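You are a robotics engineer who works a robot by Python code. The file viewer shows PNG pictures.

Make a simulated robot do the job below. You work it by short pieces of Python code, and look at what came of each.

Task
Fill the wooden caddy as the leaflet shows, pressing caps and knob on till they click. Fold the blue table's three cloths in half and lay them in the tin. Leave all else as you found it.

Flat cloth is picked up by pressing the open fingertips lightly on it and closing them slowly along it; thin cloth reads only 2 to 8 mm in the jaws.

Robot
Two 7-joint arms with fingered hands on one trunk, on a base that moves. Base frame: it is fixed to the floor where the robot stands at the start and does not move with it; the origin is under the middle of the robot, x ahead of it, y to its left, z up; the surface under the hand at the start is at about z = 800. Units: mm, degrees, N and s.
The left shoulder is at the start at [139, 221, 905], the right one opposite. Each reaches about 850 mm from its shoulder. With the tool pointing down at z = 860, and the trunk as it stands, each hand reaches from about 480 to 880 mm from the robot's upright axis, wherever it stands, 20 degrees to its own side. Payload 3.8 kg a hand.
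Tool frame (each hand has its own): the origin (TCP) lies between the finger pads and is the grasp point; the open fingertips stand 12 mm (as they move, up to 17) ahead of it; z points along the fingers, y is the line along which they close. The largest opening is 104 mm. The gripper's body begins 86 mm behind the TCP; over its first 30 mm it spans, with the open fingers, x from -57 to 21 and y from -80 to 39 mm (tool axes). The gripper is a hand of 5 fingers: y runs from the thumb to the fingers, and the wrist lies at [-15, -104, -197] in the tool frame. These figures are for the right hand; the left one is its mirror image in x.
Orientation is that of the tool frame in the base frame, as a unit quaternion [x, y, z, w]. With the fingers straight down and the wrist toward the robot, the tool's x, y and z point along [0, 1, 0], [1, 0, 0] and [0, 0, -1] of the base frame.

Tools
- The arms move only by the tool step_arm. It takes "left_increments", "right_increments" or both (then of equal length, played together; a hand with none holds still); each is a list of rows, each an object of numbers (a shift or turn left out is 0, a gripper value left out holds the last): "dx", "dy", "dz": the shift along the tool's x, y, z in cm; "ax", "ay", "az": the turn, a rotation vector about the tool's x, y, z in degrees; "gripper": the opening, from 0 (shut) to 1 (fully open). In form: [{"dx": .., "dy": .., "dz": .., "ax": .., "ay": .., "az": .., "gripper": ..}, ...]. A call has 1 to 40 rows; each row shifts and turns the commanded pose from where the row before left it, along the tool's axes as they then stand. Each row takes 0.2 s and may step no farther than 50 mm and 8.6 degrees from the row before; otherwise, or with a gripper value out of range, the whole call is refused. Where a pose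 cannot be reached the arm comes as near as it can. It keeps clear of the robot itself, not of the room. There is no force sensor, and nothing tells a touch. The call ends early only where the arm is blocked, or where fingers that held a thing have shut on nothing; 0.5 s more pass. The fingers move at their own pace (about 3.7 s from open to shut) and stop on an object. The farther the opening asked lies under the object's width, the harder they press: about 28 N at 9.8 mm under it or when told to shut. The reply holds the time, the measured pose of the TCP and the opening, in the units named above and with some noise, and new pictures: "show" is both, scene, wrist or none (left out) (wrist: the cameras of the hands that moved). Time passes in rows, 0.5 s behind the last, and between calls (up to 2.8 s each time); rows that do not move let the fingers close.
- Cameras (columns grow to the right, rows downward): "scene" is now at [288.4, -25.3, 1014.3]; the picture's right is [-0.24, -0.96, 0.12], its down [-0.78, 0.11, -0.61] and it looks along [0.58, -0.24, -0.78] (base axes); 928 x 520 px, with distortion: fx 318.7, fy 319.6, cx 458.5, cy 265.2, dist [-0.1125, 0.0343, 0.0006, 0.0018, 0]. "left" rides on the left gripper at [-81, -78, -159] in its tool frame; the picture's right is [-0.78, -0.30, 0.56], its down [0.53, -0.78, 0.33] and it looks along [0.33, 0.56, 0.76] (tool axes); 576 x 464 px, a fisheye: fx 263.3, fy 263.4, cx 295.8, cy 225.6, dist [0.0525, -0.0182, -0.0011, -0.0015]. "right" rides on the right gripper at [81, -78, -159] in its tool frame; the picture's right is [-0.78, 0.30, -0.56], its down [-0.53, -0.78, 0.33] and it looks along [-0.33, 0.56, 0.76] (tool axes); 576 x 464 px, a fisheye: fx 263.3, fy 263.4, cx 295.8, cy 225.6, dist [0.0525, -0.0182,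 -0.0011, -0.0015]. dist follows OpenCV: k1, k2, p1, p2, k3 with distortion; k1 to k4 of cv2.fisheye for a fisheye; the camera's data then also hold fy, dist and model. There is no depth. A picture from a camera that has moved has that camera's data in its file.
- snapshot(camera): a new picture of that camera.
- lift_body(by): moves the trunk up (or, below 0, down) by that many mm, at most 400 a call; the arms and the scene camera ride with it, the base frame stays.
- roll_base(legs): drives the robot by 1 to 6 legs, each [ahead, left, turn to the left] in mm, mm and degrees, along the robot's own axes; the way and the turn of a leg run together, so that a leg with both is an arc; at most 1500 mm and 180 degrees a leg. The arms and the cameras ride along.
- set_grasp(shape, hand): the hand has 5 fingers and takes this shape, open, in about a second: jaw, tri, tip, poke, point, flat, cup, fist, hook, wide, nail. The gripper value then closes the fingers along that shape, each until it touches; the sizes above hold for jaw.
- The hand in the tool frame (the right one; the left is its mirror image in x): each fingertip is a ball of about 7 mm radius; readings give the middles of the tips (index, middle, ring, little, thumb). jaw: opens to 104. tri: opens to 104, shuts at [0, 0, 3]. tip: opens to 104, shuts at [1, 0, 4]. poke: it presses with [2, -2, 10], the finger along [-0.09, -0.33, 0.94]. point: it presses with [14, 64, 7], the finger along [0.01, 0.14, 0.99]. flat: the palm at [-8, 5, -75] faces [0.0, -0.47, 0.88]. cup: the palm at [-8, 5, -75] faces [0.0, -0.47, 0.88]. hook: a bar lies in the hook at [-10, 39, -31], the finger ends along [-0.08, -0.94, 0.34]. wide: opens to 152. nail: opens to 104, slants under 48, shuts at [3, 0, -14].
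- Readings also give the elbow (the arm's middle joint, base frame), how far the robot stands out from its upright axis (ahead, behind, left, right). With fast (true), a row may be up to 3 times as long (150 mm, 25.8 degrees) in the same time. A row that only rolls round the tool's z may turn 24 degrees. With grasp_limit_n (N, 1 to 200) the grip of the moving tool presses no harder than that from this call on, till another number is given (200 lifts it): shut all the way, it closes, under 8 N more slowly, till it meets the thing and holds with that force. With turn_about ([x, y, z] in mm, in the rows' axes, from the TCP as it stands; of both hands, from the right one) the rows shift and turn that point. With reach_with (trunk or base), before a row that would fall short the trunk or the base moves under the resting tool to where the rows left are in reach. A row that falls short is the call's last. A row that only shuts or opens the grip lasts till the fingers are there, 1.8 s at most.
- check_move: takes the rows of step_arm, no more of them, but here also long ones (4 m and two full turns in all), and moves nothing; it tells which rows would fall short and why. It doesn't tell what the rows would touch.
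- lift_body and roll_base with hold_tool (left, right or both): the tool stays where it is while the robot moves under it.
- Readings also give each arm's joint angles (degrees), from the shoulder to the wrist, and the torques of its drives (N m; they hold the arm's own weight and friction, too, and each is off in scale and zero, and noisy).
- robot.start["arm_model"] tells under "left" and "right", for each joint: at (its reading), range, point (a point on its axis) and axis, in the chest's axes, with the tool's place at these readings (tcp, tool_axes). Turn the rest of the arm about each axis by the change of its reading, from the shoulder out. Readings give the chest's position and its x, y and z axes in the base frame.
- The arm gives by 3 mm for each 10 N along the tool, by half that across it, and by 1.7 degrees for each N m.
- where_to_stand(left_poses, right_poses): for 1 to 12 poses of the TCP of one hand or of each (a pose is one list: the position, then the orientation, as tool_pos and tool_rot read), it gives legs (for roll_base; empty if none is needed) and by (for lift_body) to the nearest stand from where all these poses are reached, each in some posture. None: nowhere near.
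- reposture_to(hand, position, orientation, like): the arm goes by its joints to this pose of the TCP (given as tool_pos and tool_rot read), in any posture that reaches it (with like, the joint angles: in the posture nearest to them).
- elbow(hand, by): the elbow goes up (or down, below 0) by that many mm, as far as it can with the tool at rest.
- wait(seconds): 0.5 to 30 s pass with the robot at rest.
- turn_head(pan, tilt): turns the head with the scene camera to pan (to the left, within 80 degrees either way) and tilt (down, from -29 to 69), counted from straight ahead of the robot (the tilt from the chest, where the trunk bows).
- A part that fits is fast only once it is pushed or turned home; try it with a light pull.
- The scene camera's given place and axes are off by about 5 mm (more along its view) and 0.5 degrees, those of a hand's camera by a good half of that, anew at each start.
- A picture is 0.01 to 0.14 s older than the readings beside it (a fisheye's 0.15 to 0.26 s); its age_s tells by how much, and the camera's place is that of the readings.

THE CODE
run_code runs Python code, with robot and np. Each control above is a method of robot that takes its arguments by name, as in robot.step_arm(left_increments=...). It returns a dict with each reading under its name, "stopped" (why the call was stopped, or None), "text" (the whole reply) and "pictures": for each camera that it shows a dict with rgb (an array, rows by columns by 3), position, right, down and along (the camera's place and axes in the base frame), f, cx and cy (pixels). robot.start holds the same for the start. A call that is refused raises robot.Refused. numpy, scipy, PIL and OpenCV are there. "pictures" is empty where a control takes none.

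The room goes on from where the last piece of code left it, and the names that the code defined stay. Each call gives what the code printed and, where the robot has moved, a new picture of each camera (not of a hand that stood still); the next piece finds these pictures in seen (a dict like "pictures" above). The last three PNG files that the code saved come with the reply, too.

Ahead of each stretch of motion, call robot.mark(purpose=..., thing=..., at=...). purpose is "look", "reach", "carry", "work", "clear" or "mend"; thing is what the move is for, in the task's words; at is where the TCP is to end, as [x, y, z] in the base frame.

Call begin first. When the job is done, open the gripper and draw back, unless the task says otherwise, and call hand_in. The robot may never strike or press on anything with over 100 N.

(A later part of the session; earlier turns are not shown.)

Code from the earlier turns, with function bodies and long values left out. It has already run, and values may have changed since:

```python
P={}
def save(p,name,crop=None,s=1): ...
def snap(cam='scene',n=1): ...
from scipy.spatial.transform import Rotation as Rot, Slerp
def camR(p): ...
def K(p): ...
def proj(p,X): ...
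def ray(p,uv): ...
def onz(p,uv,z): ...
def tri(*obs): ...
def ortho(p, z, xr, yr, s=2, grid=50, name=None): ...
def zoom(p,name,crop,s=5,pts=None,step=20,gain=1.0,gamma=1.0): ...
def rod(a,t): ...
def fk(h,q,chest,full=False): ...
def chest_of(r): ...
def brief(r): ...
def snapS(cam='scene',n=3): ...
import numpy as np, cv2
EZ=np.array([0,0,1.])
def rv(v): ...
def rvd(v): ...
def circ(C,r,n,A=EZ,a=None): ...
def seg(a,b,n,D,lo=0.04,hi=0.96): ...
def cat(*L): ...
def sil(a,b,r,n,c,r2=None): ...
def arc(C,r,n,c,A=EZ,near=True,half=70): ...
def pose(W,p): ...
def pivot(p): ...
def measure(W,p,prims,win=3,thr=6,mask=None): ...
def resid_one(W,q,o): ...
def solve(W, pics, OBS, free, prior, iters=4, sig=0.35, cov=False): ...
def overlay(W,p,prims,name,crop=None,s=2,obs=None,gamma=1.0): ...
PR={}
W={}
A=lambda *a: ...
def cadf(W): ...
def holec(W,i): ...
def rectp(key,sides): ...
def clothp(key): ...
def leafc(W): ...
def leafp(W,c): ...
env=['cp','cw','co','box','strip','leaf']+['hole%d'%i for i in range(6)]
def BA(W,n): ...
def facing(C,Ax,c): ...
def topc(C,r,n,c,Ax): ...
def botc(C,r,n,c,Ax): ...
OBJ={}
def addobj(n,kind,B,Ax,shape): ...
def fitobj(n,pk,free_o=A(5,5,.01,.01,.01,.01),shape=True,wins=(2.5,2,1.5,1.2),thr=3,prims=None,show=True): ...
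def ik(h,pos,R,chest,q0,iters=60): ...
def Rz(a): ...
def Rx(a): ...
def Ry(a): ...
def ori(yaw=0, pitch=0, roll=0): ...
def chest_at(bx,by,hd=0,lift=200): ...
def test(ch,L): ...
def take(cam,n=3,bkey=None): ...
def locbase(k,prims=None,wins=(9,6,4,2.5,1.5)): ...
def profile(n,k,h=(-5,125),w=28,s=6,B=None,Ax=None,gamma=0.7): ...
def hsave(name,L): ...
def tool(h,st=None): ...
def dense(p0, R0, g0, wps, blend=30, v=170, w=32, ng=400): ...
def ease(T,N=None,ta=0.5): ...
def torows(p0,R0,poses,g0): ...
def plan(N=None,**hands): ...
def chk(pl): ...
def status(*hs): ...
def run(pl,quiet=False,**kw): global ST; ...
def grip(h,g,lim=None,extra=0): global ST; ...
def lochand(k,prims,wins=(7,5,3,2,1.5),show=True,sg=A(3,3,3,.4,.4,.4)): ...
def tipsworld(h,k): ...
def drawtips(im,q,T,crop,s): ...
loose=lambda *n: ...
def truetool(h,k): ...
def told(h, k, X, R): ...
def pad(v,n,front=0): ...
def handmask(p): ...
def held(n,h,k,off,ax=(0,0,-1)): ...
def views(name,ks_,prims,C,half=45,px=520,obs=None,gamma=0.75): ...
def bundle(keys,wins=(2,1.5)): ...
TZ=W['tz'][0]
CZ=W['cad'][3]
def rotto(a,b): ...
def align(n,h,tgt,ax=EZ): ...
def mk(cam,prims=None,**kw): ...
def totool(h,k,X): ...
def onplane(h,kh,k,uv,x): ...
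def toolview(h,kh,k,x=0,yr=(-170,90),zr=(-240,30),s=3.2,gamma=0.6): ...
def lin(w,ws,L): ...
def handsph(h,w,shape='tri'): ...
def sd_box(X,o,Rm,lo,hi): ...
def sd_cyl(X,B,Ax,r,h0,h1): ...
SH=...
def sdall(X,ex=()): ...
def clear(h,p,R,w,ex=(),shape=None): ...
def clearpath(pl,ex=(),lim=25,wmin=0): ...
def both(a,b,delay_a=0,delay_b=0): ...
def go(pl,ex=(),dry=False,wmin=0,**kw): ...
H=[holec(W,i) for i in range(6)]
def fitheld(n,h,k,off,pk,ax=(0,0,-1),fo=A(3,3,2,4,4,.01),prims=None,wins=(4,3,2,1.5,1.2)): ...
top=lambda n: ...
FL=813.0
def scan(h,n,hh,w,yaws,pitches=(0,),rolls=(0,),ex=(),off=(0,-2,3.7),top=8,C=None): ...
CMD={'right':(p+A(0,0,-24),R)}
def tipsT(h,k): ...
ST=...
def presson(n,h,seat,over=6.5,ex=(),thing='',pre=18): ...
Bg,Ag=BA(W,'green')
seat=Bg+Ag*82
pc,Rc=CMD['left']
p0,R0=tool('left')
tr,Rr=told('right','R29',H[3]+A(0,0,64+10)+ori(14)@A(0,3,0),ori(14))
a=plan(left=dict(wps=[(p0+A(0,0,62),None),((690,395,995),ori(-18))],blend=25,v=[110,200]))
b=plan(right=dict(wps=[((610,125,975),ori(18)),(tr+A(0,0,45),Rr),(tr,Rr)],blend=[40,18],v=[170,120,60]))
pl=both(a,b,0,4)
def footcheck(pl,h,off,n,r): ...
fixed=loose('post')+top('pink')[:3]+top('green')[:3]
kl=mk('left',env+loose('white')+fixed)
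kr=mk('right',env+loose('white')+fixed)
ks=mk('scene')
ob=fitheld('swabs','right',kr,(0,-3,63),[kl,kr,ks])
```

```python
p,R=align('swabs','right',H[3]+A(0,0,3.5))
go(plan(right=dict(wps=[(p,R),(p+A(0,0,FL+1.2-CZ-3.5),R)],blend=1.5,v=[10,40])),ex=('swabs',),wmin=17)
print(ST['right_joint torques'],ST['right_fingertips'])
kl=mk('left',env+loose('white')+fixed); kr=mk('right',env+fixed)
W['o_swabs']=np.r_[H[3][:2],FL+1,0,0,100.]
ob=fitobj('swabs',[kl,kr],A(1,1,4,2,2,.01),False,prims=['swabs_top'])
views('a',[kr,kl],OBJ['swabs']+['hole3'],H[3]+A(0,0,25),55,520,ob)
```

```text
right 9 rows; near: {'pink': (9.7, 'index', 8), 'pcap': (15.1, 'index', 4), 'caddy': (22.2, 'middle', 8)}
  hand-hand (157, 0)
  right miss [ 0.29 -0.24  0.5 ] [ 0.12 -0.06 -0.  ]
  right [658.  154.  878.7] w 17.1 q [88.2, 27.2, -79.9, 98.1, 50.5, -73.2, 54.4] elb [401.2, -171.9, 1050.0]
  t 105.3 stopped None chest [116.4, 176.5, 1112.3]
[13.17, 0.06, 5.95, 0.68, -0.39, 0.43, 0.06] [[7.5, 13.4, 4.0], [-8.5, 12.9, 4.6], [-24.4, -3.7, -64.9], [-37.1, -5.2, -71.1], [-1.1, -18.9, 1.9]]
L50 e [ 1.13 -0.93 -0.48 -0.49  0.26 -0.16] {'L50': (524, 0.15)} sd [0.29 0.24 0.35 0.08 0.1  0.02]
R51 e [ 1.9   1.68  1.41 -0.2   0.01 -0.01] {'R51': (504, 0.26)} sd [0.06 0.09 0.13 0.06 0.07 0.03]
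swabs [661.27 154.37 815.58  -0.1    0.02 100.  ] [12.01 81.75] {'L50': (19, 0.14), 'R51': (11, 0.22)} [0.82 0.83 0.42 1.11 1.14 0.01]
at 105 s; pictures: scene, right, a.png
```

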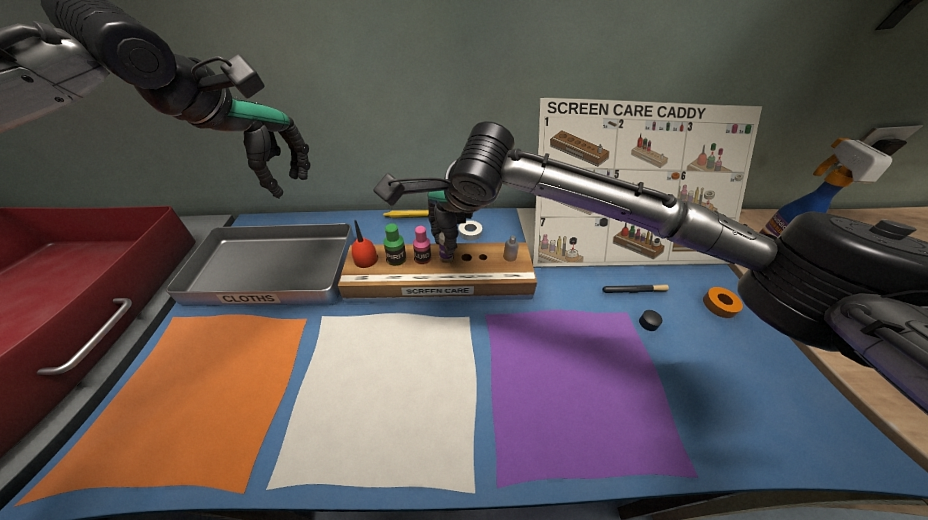

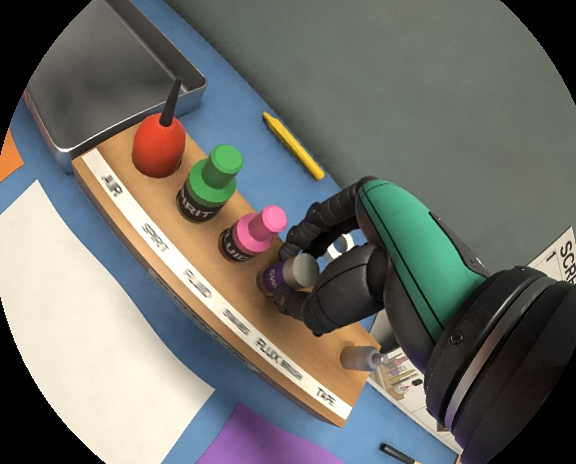

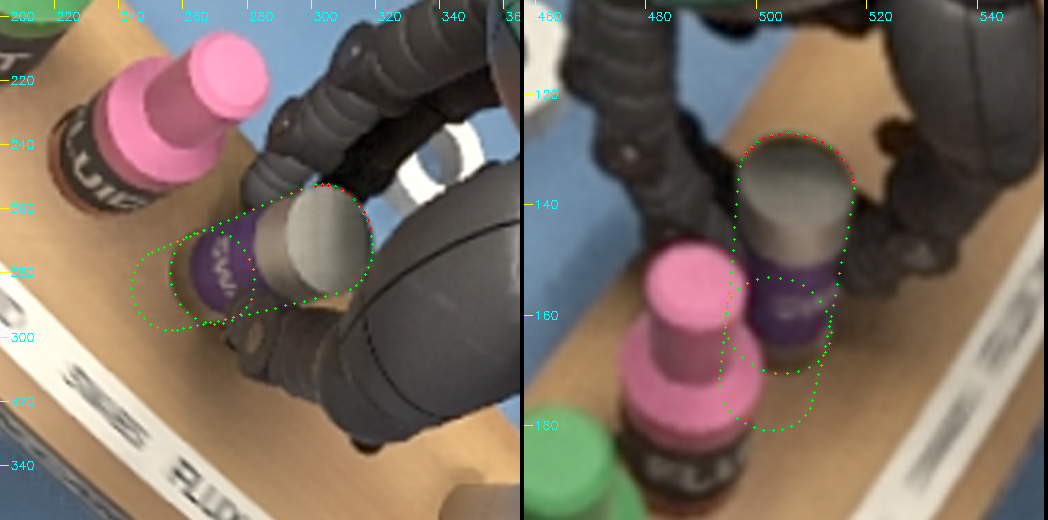

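```python
robot.mark(purpose="clear", thing="swab tube", at=[640,140,970])
grip('right',0.35)
W['o_swabs']=np.r_[H[3][:2],FL,0,0,100.]
fk_=['L12','L14','L17','R23','R29','R48','R51','L47','R15','S37']
PR['flux_sil']=(PR['flux_sil'][0],PR['flux_sil'][1],A(.7,.5,-.8))
fitobj('flux',fk_,A(5,5,3,3,.01,3),wins=(3,2,1.5))
bk=['R2','R11','R15','R24','R36','R41','L35','L38','r0']
fitobj('brush',bk,A(5,5,3,3,.01,3),wins=(3,2,1.5))
Bf,Af=BA(W,'flux'); Bb,Ab=BA(W,'brush')
hsave('a',[profile('flux',k,(-15,130),18,6) for k in('L12','L17','R51','R23','R15','s_scene','L35')])
hsave('b',[profile('brush',k,(-15,135),15,6) for k in('R2','R15','R24','R41','L38','h1','r0')])
```

```text
right width 36.0 [[9.0, 25.4, 3.1], [-9.3, 25.1, 4.1], [-25.1, -6.4, -56.3], [-36.9, -7.9, -63.0], [-0.2, -27.0, 3.4]] None
flux [841.97 170.98 811.56   7.12  99.99  -1.93] [  6.46 100.06] {'L12': (59, 0.28), 'L14': (56, 0.19), 'L17': (51, 0.13), 'R23': (12, 0.26), 'R29': (53, 0.21), 'R48': (59, 0.23), 'R51': (48, 0.12), 'L47': (59, 0.39), 'R15': (59, 0.18), 'S37': (59, 0.11)} [0.43 0.14 0.42 0.75 0.01 0.76]
brush [ 601.75 -128.43  805.38   -3.98  -99.82   -0.21] [ 6.25 95.  ] {'R2': (59, 0.13), 'R11': (59, 0.2), 'R15': (59, 0.13), 'R24': (50, 0.11), 'R36': (59, 0.13), 'R41': (59, 0.13), 'L35': (59, 0.09), 'L38': (59, 0.15), 'r0': (59, 0.11)} [0.1  0.15 0.18 0.19 0.01 0.35]
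at 107 s; pictures: scene, right, a.png, b.png
```

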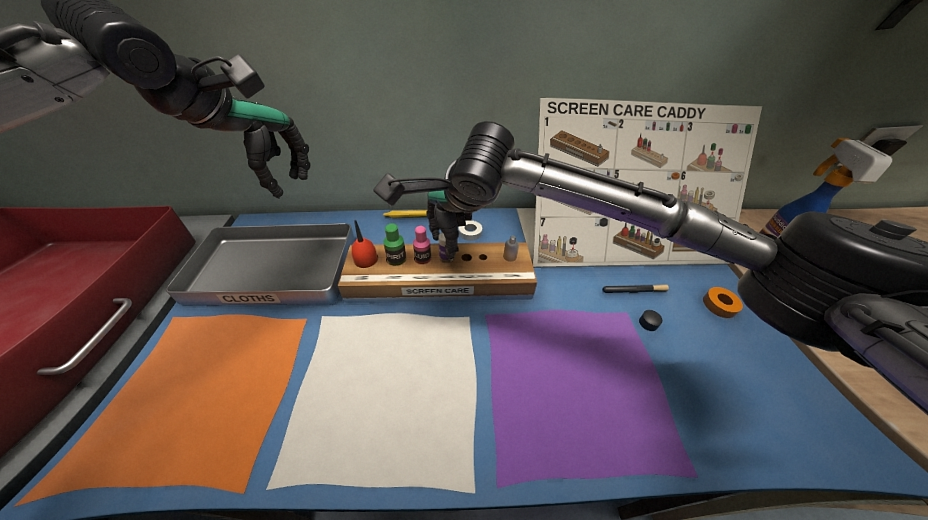

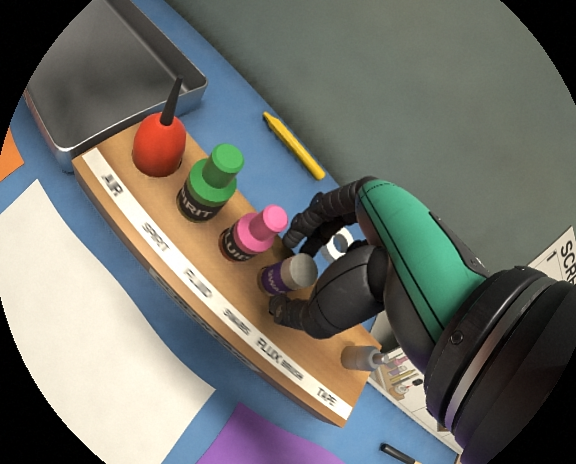

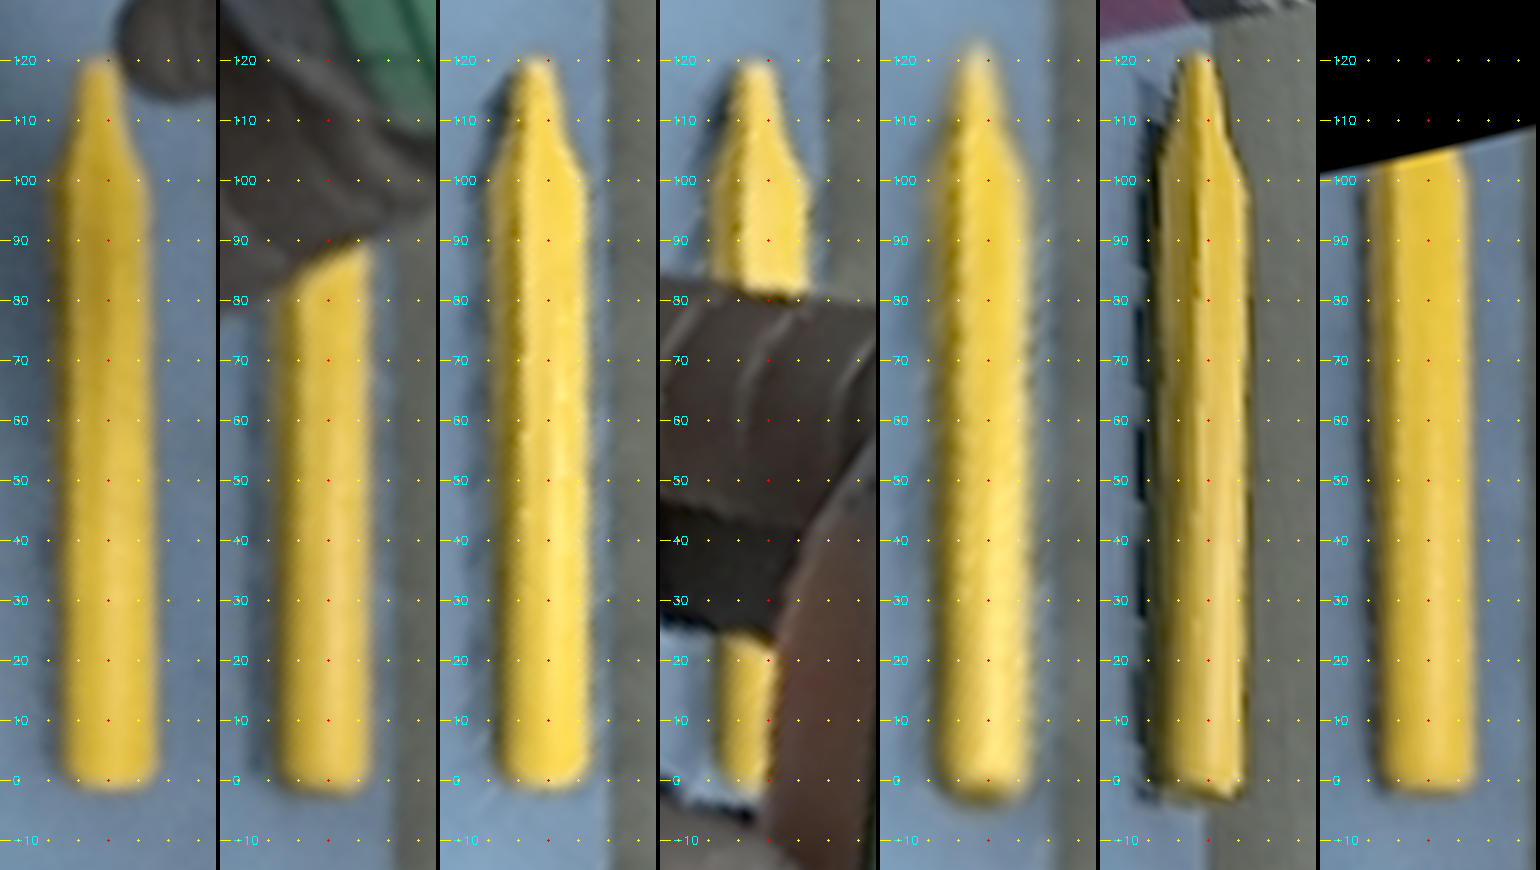

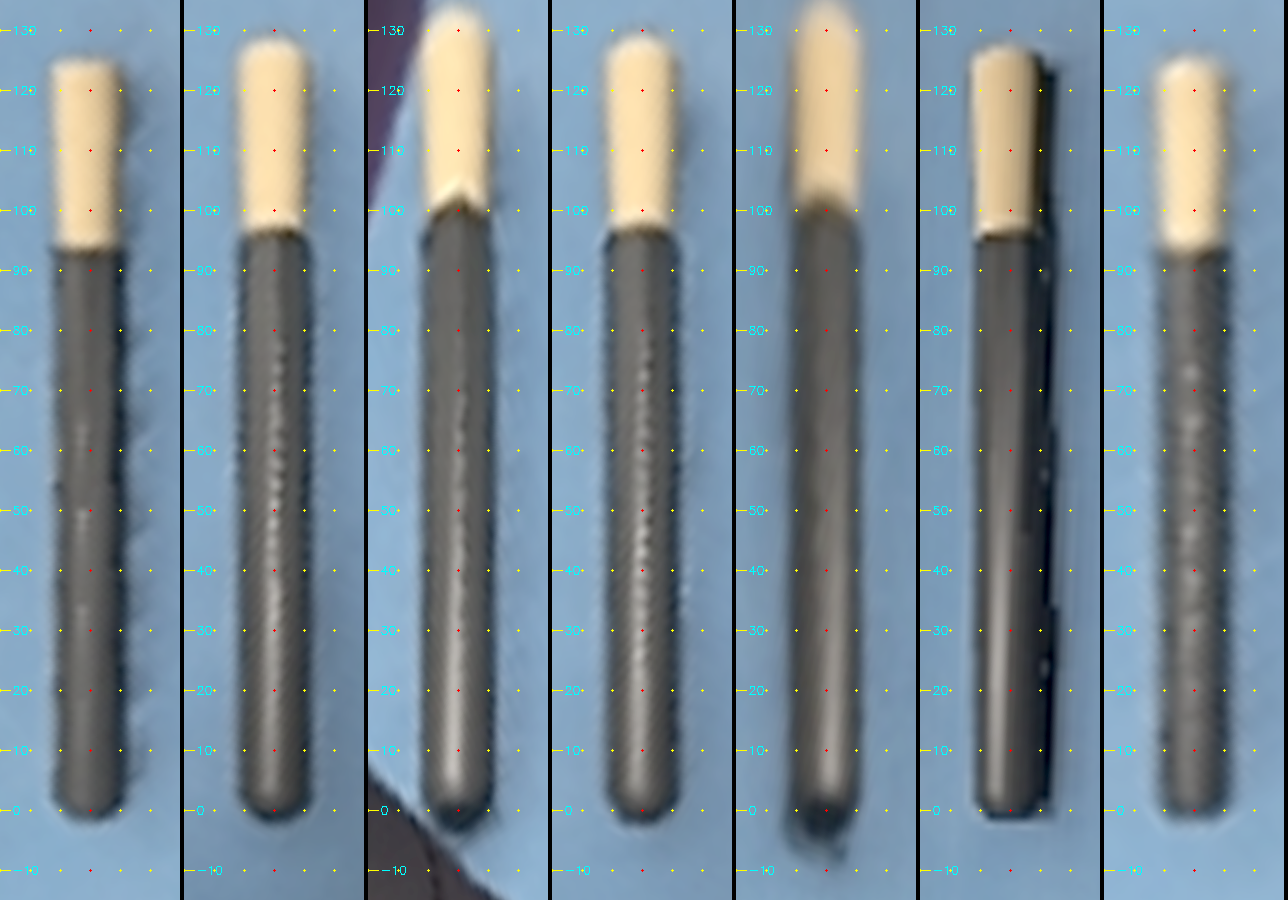

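```python
PR['flux_sil']=(PR['flux_sil'][0],PR['flux_sil'][1],A(0.15,0,-1))
W['o_flux']=A(845,170.5,TZ+7.5,4,100,0); W['s_flux'][:]=(7.8,100)
fitobj('flux',['L12','L14','L17','L35','L38','L39','R48','R51','R15'],A(5,2,.3,3,.01,.1),wins=(3,2,1.5))
Bf,Af=BA(W,'flux'); Bb,Ab=BA(W,'brush')
hsave('a',[profile('flux',k,(-15,130),18,5) for k in('L12','L17','R51','L39','R15','s_scene','L35')])
def side(h,psi):
    z=A(np.cos(np.radians(psi)),np.sin(np.radians(psi)),0); x=EZ if h=='right' else -EZ
    return np.c_[x,np.cross(z,x),z]
for psi in(0,15,30,45,60,75):
    R=side('right',psi); p=H[4]+A(0,0,-28+86)-R@A(0,-1,3.7)
    print('flux',psi,sorted(clear('right',p,R,26,('flux',)).items(),key=lambda t:t[1][0])[:4])
Wf=W['o_flux'].copy(); W['o_flux']=np.r_[H[4][:2],FL,0,0,100.]
for psi in(30,15,0,-15,-30,-45,-60):
    R=side('left',psi); p=H[5]+A(0,0,-22+82)-R@A(0,-1,3.7)
    print('brush',psi,sorted(clear('left',p,R,22,('brush',)).items(),key=lambda t:t[1][0])[:4])
W['o_flux']=Wf
for pt in(0,4,8,12):
    R=ori(-2.3,pt); p=Bf+Af*86-R@A(0,0,3.7); print(pt,sorted(clear('right',p,R,24,('flux',)).items(),key=lambda t:t[1][0])[:4])
```

```text
flux [844.54 170.69 807.06   3.59 100.    -0.  ] [  7.3 100. ] {'L12': (58, 0.32), 'L14': (57, 0.27), 'L17': (52, 0.27), 'L35': (52, 0.34), 'L38': (30, 0.26), 'L39': (27, 0.35), 'R48': (59, 0.37), 'R51': (58, 0.14), 'R15': (57, 0.45)} [0.23 0.13 0.19 0.24 0.01 0.1 ]
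flux 0 [('swabs', (0.9, 'thumb')), ('caddy', (6.5, 'little')), ('pink', (32.3, 'thumb')), ('post', (33.2, 'middle'))]
flux 15 [('swabs', (3.1, 'thumb')), ('caddy', (5.8, 'little')), ('post', (24.2, 'middle')), ('pink', (40.2, 'thumb'))]
flux 30 [('caddy', (1.0, 'palm')), ('swabs', (6.1, 'thumb')), ('post', (13.5, 'middle')), ('pink', (44.3, 'thumb'))]
flux 45 [('caddy', (1.0, 'palm')), ('post', (3.5, 'middle')), ('swabs', (10.5, 'thumb')), ('table', (46.9, 'palm'))]
flux 60 [('post', (-10.8, 'ring')), ('caddy', (1.0, 'palm')), ('swabs', (15.3, 'thumb')), ('table', (46.9, 'palm'))]
flux 75 [('post', (-16.5, 'little')), ('caddy', (1.0, 'palm')), ('swabs', (20.2, 'thumb')), ('leaflet', (37.0, 'palm'))]
brush 30 [('flux', (1.3, 'middle')), ('post', (5.2, 'thumb')), ('caddy', (8.6, 'little')), ('swabs', (31.3, 'middle'))]
brush 15 [('flux', (-2.8, 'middle')), ('caddy', (8.7, 'little')), ('post', (8.8, 'thumb')), ('swabs', (28.3, 'middle'))]
brush 0 [('flux', (-5.6, 'middle')), ('caddy', (8.6, 'little')), ('post', (15.4, 'thumb')), ('swabs', (22.5, 'middle'))]
brush -15 [('flux', (-9.8, 'middle')), ('caddy', (8.0, 'little')), ('swabs', (14.6, 'middle')), ('post', (21.0, 'thumb'))]
brush -30 [('flux', (-12.5, 'middle')), ('swabs', (3.5, 'middle')), ('caddy', (3.9, 'palm')), ('post', (24.4, 'thumb'))]
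brush -45 [('flux', (-10.4, 'index')), ('swabs', (-6.5, 'middle')), ('caddy', (3.0, 'palm')), ('pink', (25.8, 'middle'))]
brush -60 [('swabs', (-12.8, 'ring')), ('flux', (-4.0, 'index')), ('caddy', (3.0, 'palm')), ('pink', (5.2, 'palm'))]
0 [('wall', (-2.8, 'middle')), ('table', (0.8, 'middle')), ('gcap', (69.5, 'wrist')), ('blower', (75.4, 'wrist'))]
4 [('table', (-0.0, 'thumb')), ('wall', (0.3, 'middle')), ('gcap', (55.5, 'wrist')), ('blower', (61.8, 'wrist'))]
8 [('table', (-1.5, 'thumb')), ('wall', (3.5, 'middle')), ('gcap', (41.4, 'wrist')), ('blower', (48.4, 'wrist'))]
12 [('table', (-2.9, 'thumb')), ('wall', (6.8, 'middle')), ('gcap', (27.2, 'wrist')), ('blower', (35.7, 'wrist'))]
at 107 s; pictures: a.png
```

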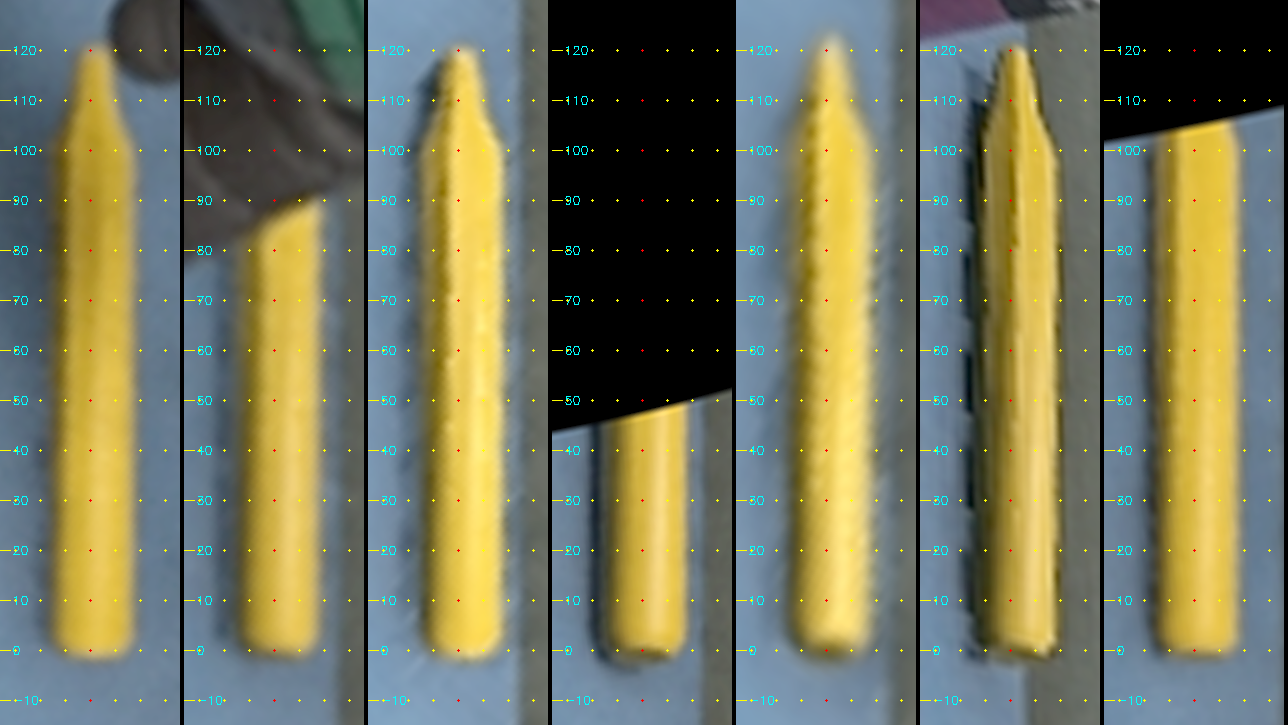

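```python
W['o_flux'][0]+=0.6; W['s_flux'][0]=8; SH['flux']=[(8,0,101),(5.5,101,110),(3.5,110,121)]; SH['brush']=[(6.2,0,126)]
Bf,Af=BA(W,'flux')
def look(k,C,half,px=500,gamma=0.6):
    q=pose(W,P[k]); uv=proj(q,C)[0]; hw=half; crop=(int(uv[0])-hw,int(uv[1])-hw,int(uv[0])+hw,int(uv[1])+hw)
    return zoom(P[k],None,crop,px/(2*hw),step=10,gamma=gamma)
hsave('a',[look('R36',A(842,-820,960),28),look('h4',A(842,-820,960),42),look('S37',A(842,-820,960),42)])
def chest2(bx,by,hd,lf):
    # measured: lift 200 -> x 10.6,z 1154.6,pitch 8; lift 160 -> x 25,z 1112.5; lift 0 -> x 103.8,z 923.4,pitch 27.4
    x=np.interp(lf,[0,160,200,300],[103.8,25,10.6,-10]); z=np.interp(lf,[0,160,200,300],[923.4,1112.5,1154.6,1260]); pit=np.interp(lf,[0,160,200,300],[27.4,11.4,8,2])
    return A(bx,by,0)+Rz(hd)@A(x,0,z),Rz(hd)@Ry(pit)
print(chest_of(ST),ST['robot x, y, heading'],chest2(91,178,-3.75,160))
def ikpath(h,poses,ch,q0,n=4):
    q=np.array(q0,float); out=[]
    for i,(p,R) in enumerate(poses):
        if i:
            pa,Ra=poses[i-1]; sl=Slerp([0,1],Rot.from_matrix([Ra,R]))
            for t in np.arange(1,n)/n: q,err,mg,pts=ik(h,pa+(p-pa)*t,sl(t).as_matrix(),ch,q,14)
        q,err,mg,pts=ik(h,p,R,ch,q,24); out.append((q,err,mg,pts))
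    return out
Rg=ori(-2.1,9); pgf=Bf+Af*86-Rg@A(0,0,3.7); Ri=side('right',30); pif=H[4]+A(0,0,70)
res=[]
for bx,by,hd in[(91,178,-3.75),(91,178,12),(110,230,8),(100,260,15),(130,280,5),(90,300,20),(130,200,15)]:
    for lf in(160,100):
        ch=chest2(bx,by,hd,lf); o=ikpath('right',[(pgf,Rg),(pgf+A(0,0,150),Rg),(pif+A(0,0,90),Ri),(pif,Ri)],ch,ST['right_joint angles'])
        print(bx,by,hd,lf,[(round(e),round(m)) for q,e,m,_ in o],o[0][0].round(),o[-1][0].round(),o[-1][3][3].round())
```

```text
(array([ 116.4,  176.5, 1112.3]), array([[ 0.98,  0.07,  0.19],
       [-0.06,  1.  , -0.01],
       [-0.19, -0.  ,  0.98]])) [91.1, 175.3, -3.9] (array([ 115.95,  176.36, 1112.5 ]), array([[ 0.98,  0.07,  0.2 ],
       [-0.06,  1.  , -0.01],
       [-0.2 ,  0.  ,  0.98]]))
91 178 -3.75 160 [(65, 0), (96, 0), (0, 20), (0, 19)] [ 88. -23. -89.   6.  46. -42.  51.] [ 101.   24. -126.  113.  -13.  -96. -147.] [ 410. -162. 1084.]
91 178 -3.75 100 [(0, 1), (37, 0), (0, 13), (0, 18)] [100. -22. -78.  20.  40. -56.  51.] [ 29.  15. -44. 126. -50. -63. 144.] [ 242. -110.  752.]
91 178 12 160 [(0, 32), (0, 34), (0, 9), (0, 14)] [ 85.   9. -80.  47.  32. -59.  65.] [  4.  22. -26. 125. -61. -56. 158.] [ 212. -120.  827.]
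91 178 12 100 [(0, 40), (0, 33), (2, 0), (0, 6)] [ 95.  17. -77.  65.  35. -72.  66.] [ 16.  30. -30. 138. -50. -70. 150.] [ 274. -144.  768.]
110 230 8 160 [(0, 38), (0, 39), (0, 5), (0, 14)] [ 84.  15. -80.  59.  32. -61.  65.] [ -2.  24. -21. 129. -58. -50. 158.] [185. -92. 834.]
110 230 8 100 [(0, 43), (0, 33), (45, 0), (0, 1)] [ 94.  22. -77.  74.  35. -72.  66.] [ 11.  37. -26. 143. -46. -67. 154.] [ 256. -142.  789.]
100 260 15 160 [(0, 53), (0, 39), (24, 0), (0, 11)] [ 82.  32. -79.  71.  33. -62.  68.] [-14.  19.  -4. 133. -56. -41. 156.] [156. -51. 842.]
100 260 15 100 [(0, 42), (0, 31), (121, 0), (92, 0)] [ 93.  38. -76.  84.  37. -73.  66.] [ 55.  86. -71. 144. -31. -87. 172.] [ 358. -199.  997.]
130 280 5 160 [(0, 45), (0, 40), (0, 1), (0, 12)] [ 83.  22. -80.  69.  32. -62.  66.] [ -9.  24. -14. 132. -55. -41. 157.] [157. -54. 842.]
130 280 5 100 [(0, 43), (0, 32), (94, 0), (24, 0)] [ 93.  27. -77.  82.  36. -72.  65.] [  1.  43. -16. 144. -42. -60. 157.] [ 225. -126.  810.]
90 300 20 160 [(0, 55), (0, 41), (82, 0), (138, 0)] [ 80.  46. -77.  78.  34. -60.  67.] [  99.   91. -134.  135.  -41.  -83.  172.] [ 339. -156. 1084.]
90 300 20 100 [(0, 45), (0, 32), (142, 0), (82, 0)] [ 90.  52. -73.  91.  39. -70.  65.] [ 143.  129. -147.  144.  -38.  -60.  172.] [ 218. -142.  910.]
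130 200 15 160 [(0, 47), (0, 35), (10, 0), (0, 6)] [ 83.  25. -80.  72.  30. -68.  73.] [ -6.  32. -24. 134. -63. -63. 166.] [ 240. -150.  854.]
130 200 15 100 [(0, 37), (0, 27), (105, 0), (37, 0)] [ 94.  31. -78.  85.  34. -78.  72.] [ 11.  51. -32. 144. -49. -83. 164.] [ 337. -197.  831.]
at 107 s; pictures: a.png
```

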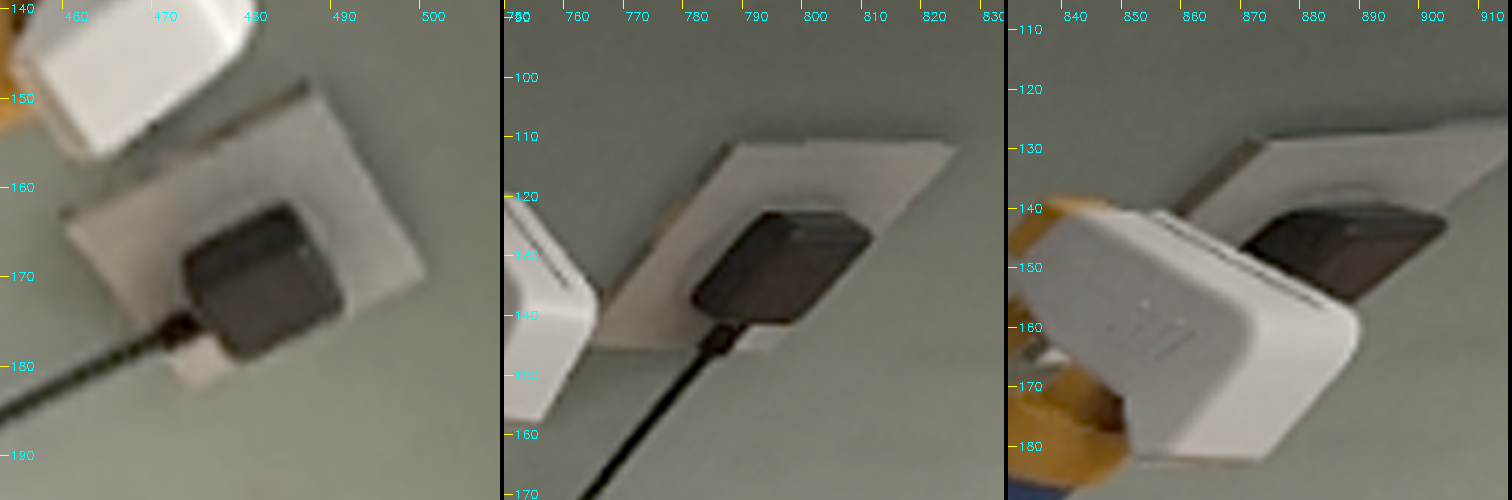

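```python
qq={k:pose(W,P[k]) for k in('R36','h4','S37','h1')}
for ob in([(qq['R36'],(488.5,149.5)),(qq['h4'],(789,111.3)),(qq['S37'],(875,128.7))],[(qq['R36'],(487.5,147.8)),(qq['h4'],(787,111)),(qq['S37'],(872.5,128.3))],[(qq['R36'],(500.7,169.7)),(qq['h4'],(826.3,111.7)),(qq['h1'],(732.3,211.5))]):
    X,er=tri(*ob); print(X,er,'-> x at y=256:',X[0]+(256-X[1])*0.0412)
ch=chest_of(ST)
def upright(Rg,Ax,psi):
    # the turn that stands axis Ax upright, with the fingers toward azimuth psi
    R=rotto(Ax,EZ)@Rg; z=R[:,2]; return Rz(psi-np.degrees(np.arctan2(z[1],z[0])))@R
Rgf=ori(-2.1,9,-9); Cf=Bf+Af*86; pgf=Cf-Rgf@A(0,0,3.7); footf=(Bf-pgf)@Rgf
W['o_brush'][2]=TZ+5.8; Bb,Ab=BA(W,'brush')
Rgb=ori(-2.3,0,4); Cb=Bb+Ab*83; pgb=Cb-Rgb@A(0,0,3.7); footb=(Bb-pgb)@Rgb
for psi in(-15,0,15,30):
    Ri=upright(Rgf,Af,psi); pi_=H[4]+A(0,0,-26)-Ri@footf
    o=ikpath('left',[(pgf,Rgf),(pgf+A(-30,0,150),Rgf),(pi_+A(0,0,110),Ri),(pi_,Ri)],ch,ST['left_joint angles'])
    print('flux',psi,[(round(e),round(m)) for q,e,m,_ in o],o[0][0].round(),o[-1][0].round(),o[-1][3][3].round(),sorted(clear('left',pi_,Ri,24,('flux',)).items(),key=lambda t:t[1][0])[:4])
print(sorted(clear('left',pgf,Rgf,24,('flux',)).items(),key=lambda t:t[1][0])[:4])
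Wf=W['o_flux'].copy(); W['o_flux']=np.r_[H[4][:2],FL,0,0,100.]
for psi in(20,35,50,65):
    Ri=upright(Rgb,Ab,psi); pi_=H[5]+A(0,0,-16)-Ri@footb
    o=ikpath('right',[(pgb,Rgb),(pgb+A(-30,0,150),Rgb),(pi_+A(0,0,110),Ri),(pi_,Ri)],ch,ST['right_joint angles'])
    print('brush',psi,[(round(e),round(m)) for q,e,m,_ in o],o[0][0].round(),o[-1][0].round(),o[-1][3][3].round(),sorted(clear('right',pi_,Ri,17,('brush',)).items(),key=lambda t:t[1][0])[:4])
W['o_flux']=Wf
print(sorted(clear('right',pgb,Rgb,24,('brush',)).items(),key=lambda t:t[1][0])[:4])
# the camera box, from the scene pictures
def drawbox(im,q,h,k,crop,s,half=15,back=30):
    p,R=truetool(h,k); c=pose(W,P[k]); o=c['position']; L=[]
    for a in(-1,1):
        for b in(-1,1):
            for d in(0,1): L.append(o+a*half*c['right']+b*half*c['down']-d*back*c['along'])
    uv=(proj(q,np.array(L))-crop[:2])*s
    for i in range(8):
        for j in(1,2,4):
            if not i&j: cv2.line(im,tuple(uv[i].astype(int).tolist()),tuple(uv[i|j].astype(int).tolist()),(0,255,0),1)
    print(((np.array(L)-p)@R).max(0),((np.array(L)-p)@R).min(0)); return im
c1=(345,120,425,200); c2=(180,40,280,130)
hsave('a',[drawbox(zoom(P['S49'],None,c1,8,gamma=.7),pose(W,P['S49']),'right','R48',c1,8,12,24),drawbox(zoom(P['S49'],None,c2,7,gamma=.7),pose(W,P['S49']),'left','L47',c2,7,12,24)])
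```

```text
[ 844.4  -778.6  1000.17] [[0.0, -0.0], [-0.0, 0.2], [-0.0, -0.1]] -> x at y=256: 887.0231018282511
[ 845.54 -773.92 1000.49] [[0.3, 0.1], [-0.2, 0.1], [-0.3, 0.1]] -> x at y=256: 887.9711047025451
[ 840.93 -860.42 1000.85] [[0.2, 0.0], [-0.2, 0.0], [-0.1, 0.1]] -> x at y=256: 886.9248974106698
flux -15 [(0, 48), (0, 51), (0, 22), (0, 29)] [ 80.  25. -73.  60.  44. -46.  50.] [ 69.  46. -83. 115. -22. -20.   4.] [373. 573. 991.] [('swabs', (2.6, 'thumb')), ('table', (18.8, 'cam')), ('pcap', (24.5, 'thumb')), ('pink', (27.2, 'thumb'))]
flux 0 [(0, 48), (0, 51), (0, 20), (0, 27)] [ 80.  25. -73.  60.  44. -46.  50.] [ 75.  39. -92. 117. -23. -46.   9.] [400. 542. 999.] [('swabs', (2.9, 'thumb')), ('table', (18.8, 'cam')), ('pcap', (33.2, 'thumb')), ('pink', (34.3, 'thumb'))]
flux 15 [(0, 48), (0, 51), (0, 23), (0, 30)] [ 80.  25. -73.  60.  44. -46.  50.] [ 80.  29. -97. 114. -20. -69.  12.] [ 428.  493. 1005.] [('swabs', (4.0, 'thumb')), ('table', (18.8, 'cam')), ('post', (31.9, 'index')), ('pink', (41.2, 'thumb'))]
flux 30 [(0, 48), (0, 51), (0, 24), (0, 26)] [ 80.  25. -73.  60.  44. -46.  50.] [  85.   17. -102.  106.  -14.  -89.   17.] [ 448.  432. 1019.] [('swabs', (6.9, 'thumb')), ('table', (18.8, 'cam')), ('post', (20.9, 'index')), ('pink', (44.8, 'thumb'))]
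[('table', (-1.7, 'thumb')), ('wall', (3.8, 'middle')), ('blower', (28.7, 'wrist')), ('gcap', (54.0, 'wrist'))]
brush 20 [(0, 36), (0, 27), (0, 26), (0, 33)] [ 73.  82. -77. 108.  64. -44.  36.] [ 60.  59. -70. 111.  -2.  12. -21.] [ 263. -291.  997.] [('flux', (1.6, 'index')), ('table', (11.8, 'cam')), ('post', (15.0, 'thumb')), ('swabs', (33.7, 'index'))]
brush 35 [(0, 36), (0, 27), (0, 38), (0, 45)] [ 73.  82. -77. 108.  64. -44.  36.] [ 72.  57. -81.  99.  -4.  35. -16.] [ 288. -286. 1021.] [('flux', (5.0, 'index')), ('table', (11.8, 'cam')), ('post', (11.9, 'thumb')), ('swabs', (36.2, 'index'))]
brush 50 [(0, 36), (0, 27), (0, 22), (0, 11)] [ 73.  82. -77. 108.  64. -44.  36.] [  38.   20.  -12.   83.  109.  -83. -161.] [ 288. -150.  873.] [('flux', (8.9, 'index')), ('post', (11.1, 'thumb')), ('table', (11.8, 'cam')), ('leaflet', (37.4, 'cam'))]
brush 65 [(0, 36), (0, 27), (0, 14), (0, 4)] [ 73.  82. -77. 108.  64. -44.  36.] [  52.   18.  -18.   63.  114.  -99. -168.] [ 341. -142.  912.] [('leaflet', (-7.4, 'cam')), ('table', (11.8, 'cam')), ('flux', (12.8, 'middle')), ('post', (14.1, 'thumb'))]
[('table', (-2.0, 'middle')), ('knob', (23.4, 'thumb')), ('leaflet', (29.7, 'middle')), ('orange', (67.7, 'little'))]
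[ 104.66  -69.38 -150.78] [  65.16 -108.52 -190.45]
[ -64.01  -67.04 -149.97] [-103.45 -106.16 -189.58]
at 107 s; pictures: a.png
```

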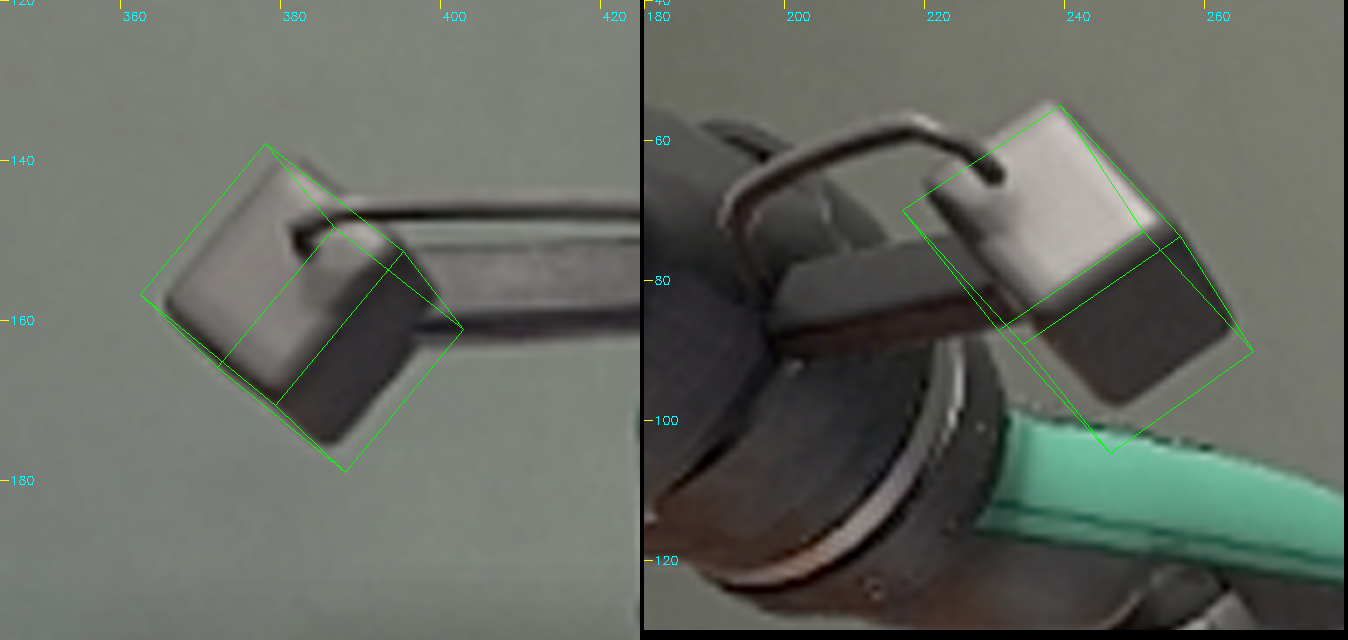

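```python
_hs=handsph
def handsph(h,w,shape='tri'):
    nm,C,r=_hs(h,w,shape); C=C.copy(); r=r.copy(); C[-1]=A(84 if h=='right' else -84,-87,-171); r[-1]=18.5; return nm,C,r
robot.mark(purpose="reach", thing="flux pen and brush", at=[847,256,810])
Rgf=ori(-2.1,7,-6); Cf=Bf+Af*86; pgf=Cf-Rgf@A(0,1,3.0)
Rgb=ori(-2.3,0,4); Cb=Bb+Ab*82; pgb=A(*Cb[:2],TZ+10.3)-Rgb@A(0,-0.5,0)
print(pgf,pgb,sorted(clear('left',pgf,Rgf,22,('flux',)).items(),key=lambda t:t[1][0])[:3],sorted(clear('right',pgb,Rgb,20,('brush',)).items(),key=lambda t:t[1][0])[:3])
tl,Rl=told('left','L12',pgf,Rgf); tr,Rr=told('right','R24',pgb,Rgb); p1,_=tool('right')
a=plan(right=dict(wps=[(p1+A(0,0,65),None),(tr+A(-10,40,140),Rr,0.2),(tr+A(0,0,65),Rr),(tr+A(0,0,26),Rr)],blend=[22,60,15],v=[110,210,130,80]))
b=plan(left=dict(wps=[(tl+A(-32,20,150),Rl,0.215),(tl+A(-9,0,70),Rl),(tl+A(-3,0,28),Rl)],blend=[50,15],v=[160,120,70]))
pl=both(a,b,0,3); go(pl)
print(ST['left_fingertips'],ST['right_fingertips'])
kl=mk('left',env+loose('white')+fixed); kr=mk('right',env+loose('knob','orange','post','brush')); ks=mk('scene')
print(truetool('left',kl)[0]-pgf,truetool('right',kr)[0]-pgb)
im1=drawtips(overlay(W,P[kl],OBJ['flux'],None,(250,170,450,340),4,gamma=0.7),pose(W,P[kl]),tipsT('left',kl),(250,170),4)
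im2=drawtips(overlay(W,P[kr],OBJ['brush'],None,(170,170,370,340),4,gamma=0.7),pose(W,P[kr]),tipsT('right',kr),(170,170),4)
hsave('a',[im1,im2])
```

```text
[846.88 256.98 809.9 ] [ 598.98 -210.38  809.56] [('table', (-1.8, 'thumb')), ('wall', (3.7, 'middle')), ('blower', (36.1, 'wrist'))] [('table', (-1.0, 'middle')), ('knob', (24.6, 'thumb')), ('leaflet', (31.4, 'middle'))]
  right 19 rows; near: {'pink': (12.3, 'index', 0), 'swabs': (4.9, 'middle', 0), 'pcap': (17.7, 'index', 1), 'brush': (16.2, 'middle', 18), 'table': (24.9, 'middle', 18)}
  left 19 rows; near: {'wall': (7.5, 'middle', 17), 'flux': (16.4, 'middle', 17)}
  hand-hand (150, 3)
  right miss [-1.61 -0.04 -0.4 ] [-0.2   0.2   0.03]
  left miss [-0.08 -0.05  0.19] [-0.04 -0.03  0.09]
  right [ 592.5 -210.4  835.1] w 19.2 q [71.7, 83.6, -71.4, 111.0, 66.6, -47.6, 34.9] elb [179.1, -337.0, 1084.1]
  left [843.  260.3 838.1] w 21.3 q [83.8, 25.6, -74.6, 62.0, 46.5, -52.6, 47.7] elb [441.2, 477.9, 1030.9]
  t 111.3 stopped None chest [116.3, 176.3, 1112.4]
[[-8.9, 18.5, 3.8], [9.5, 17.8, 4.4], [24.9, -6.6, -55.0], [36.3, -7.7, -62.5], [-0.2, -19.7, 3.2]] [[8.8, 18.2, 3.6], [-9.0, 16.9, 4.4], [-24.7, -6.4, -55.0], [-36.9, -7.9, -62.5], [1.0, -17.5, 3.3]]
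L52 e [ 1.31 -1.95  2.61 -0.13  0.07 -0.01] {'L52': (87, 0.15)} sd [0.46 0.3  1.08 0.31 0.36 0.18]
R53 e [ 1.91  0.61 -0.14 -0.14 -0.03  0.13] {'R53': (315, 0.14)} sd [0.05 0.08 0.1  0.04 0.06 0.02]
S54 e [ 0.02  0.15  0.07  0.01  0.   -0.  ] {'S54': (772, 0.09)} sd [0.23 0.21 0.2  0.02 0.03 0.01]
[-1.94 -0.45 28.41] [-1.84 -0.63 24.39]
at 111 s; pictures: scene, right, left, a.png
```

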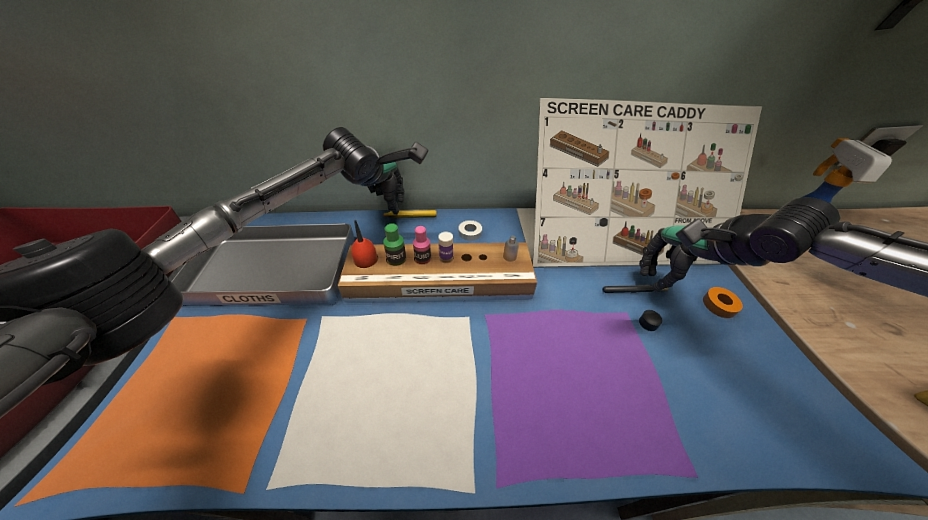

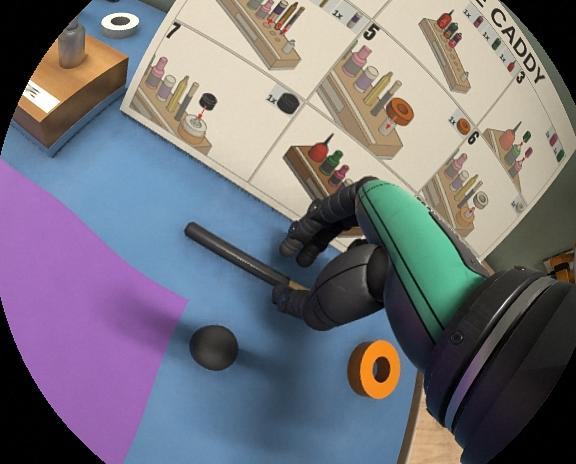

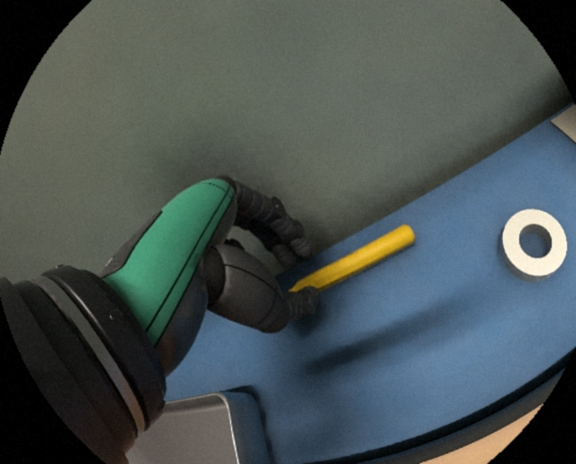

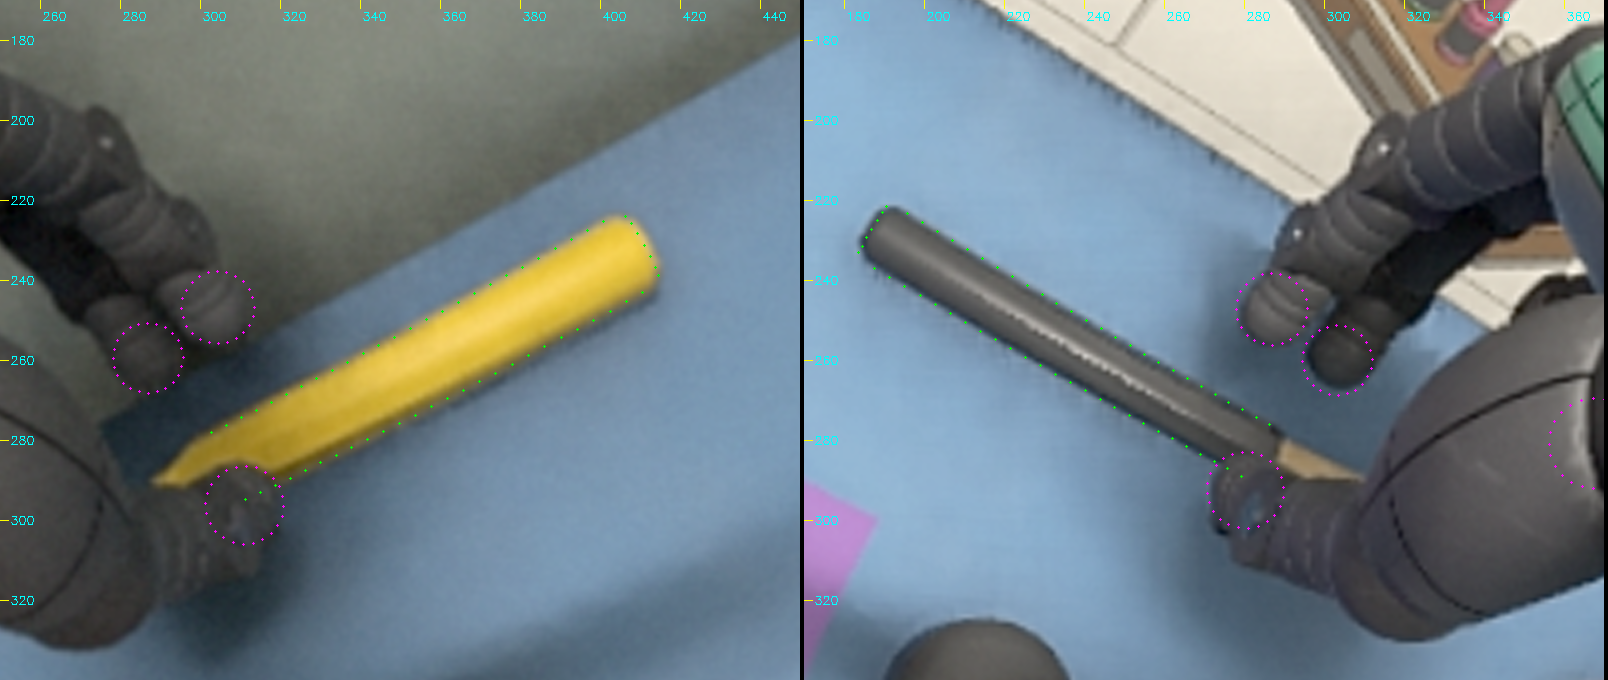

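```python
tl,Rl=told('left',kl,pgf,Rgf); tr,Rr=told('right',kr,pgb,Rgb)
pl=plan(left=dict(wps=[(tl+A(0,0,17),Rl),(tl,Rl)],v=40,blend=5),right=dict(wps=[(tr+A(0,0,15),Rr),(tr,Rr)],v=40,blend=5))
run(pl); CMD['left']=(tl,Rl); CMD['right']=(tr,Rr)
print(ST['left_fingertips'],ST['right_fingertips'],ST['left_joint torques'],ST['right_joint torques'])
kl=mk('left',env+loose('white')); kr=mk('right',env+loose('knob','orange','post','brush'))
print(truetool('left',kl)[0]-pgf,truetool('right',kr)[0]-pgb); print(tipsT('left',kl)[[0,1,4]]-A(Cf[0],Cf[1],TZ),tipsT('right',kr)[[0,1,4]]-A(Cb[0],Cb[1],TZ))
im1=drawtips(overlay(W,P[kl],OBJ['flux'],None,(250,170,450,340),4,gamma=0.7),pose(W,P[kl]),tipsT('left',kl),(250,170),4)
im2=drawtips(overlay(W,P[kr],OBJ['brush'],None,(170,170,370,340),4,gamma=0.7),pose(W,P[kr]),tipsT('right',kr),(170,170),4)
hsave('a',[im1,im2])
```

```text
left miss [-0.84 -0.36  2.52] [ 0.21 -0.26  0.22]
  right miss [-0.93  0.37  1.09] [ 0.32  0.13 -0.08]
  left [844.1 260.4 812.2] w 21.3 q [81.4, 24.4, -74.9, 59.5, 44.4, -49.4, 48.3] elb [440.1, 472.0, 1020.1]
  right [ 593.4 -209.4  811.8] w 19.2 q [69.4, 82.3, -72.6, 109.3, 64.4, -44.4, 36.0] elb [183.9, -336.0, 1077.9]
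  t 113.4 stopped None chest [115.0, 176.4, 1112.7]
[[-8.9, 18.5, 3.8], [8.5, 16.9, 4.1], [24.9, -6.6, -55.0], [36.3, -7.7, -62.5], [-0.2, -19.7, 3.2]] [[8.8, 18.2, 3.6], [-9.0, 16.9, 4.4], [-24.7, -6.4, -55.0], [-36.9, -7.9, -62.5], [1.0, -17.5, 3.3]] [14.06, 2.32, 4.91, 1.0, -0.76, 1.04, 0.08] [8.36, 5.08, 6.0, 0.48, -0.09, 0.57, 0.06]
L55 e [ 1.19 -1.67  3.18 -0.13  0.02  0.09] {'L55': (73, 0.22)} sd [1.04 0.48 1.14 0.32 0.34 0.37]
R56 e [ 2.03  0.64 -0.4  -0.17 -0.07  0.13] {'R56': (273, 0.14)} sd [0.05 0.07 0.1  0.04 0.08 0.03]
[-0.93 -0.07  3.09] [-0.81  0.41  0.82]
[[ 16.26  -9.31  13.21]
 [ 15.26   7.99  10.96]
 [-21.43   0.12   8.1 ]] [[ 18.24   8.67   8.16]
 [ 16.2   -8.95   6.03]
 [-17.75   2.36   7.93]]
at 113 s; pictures: scene, right, left, a.png
```

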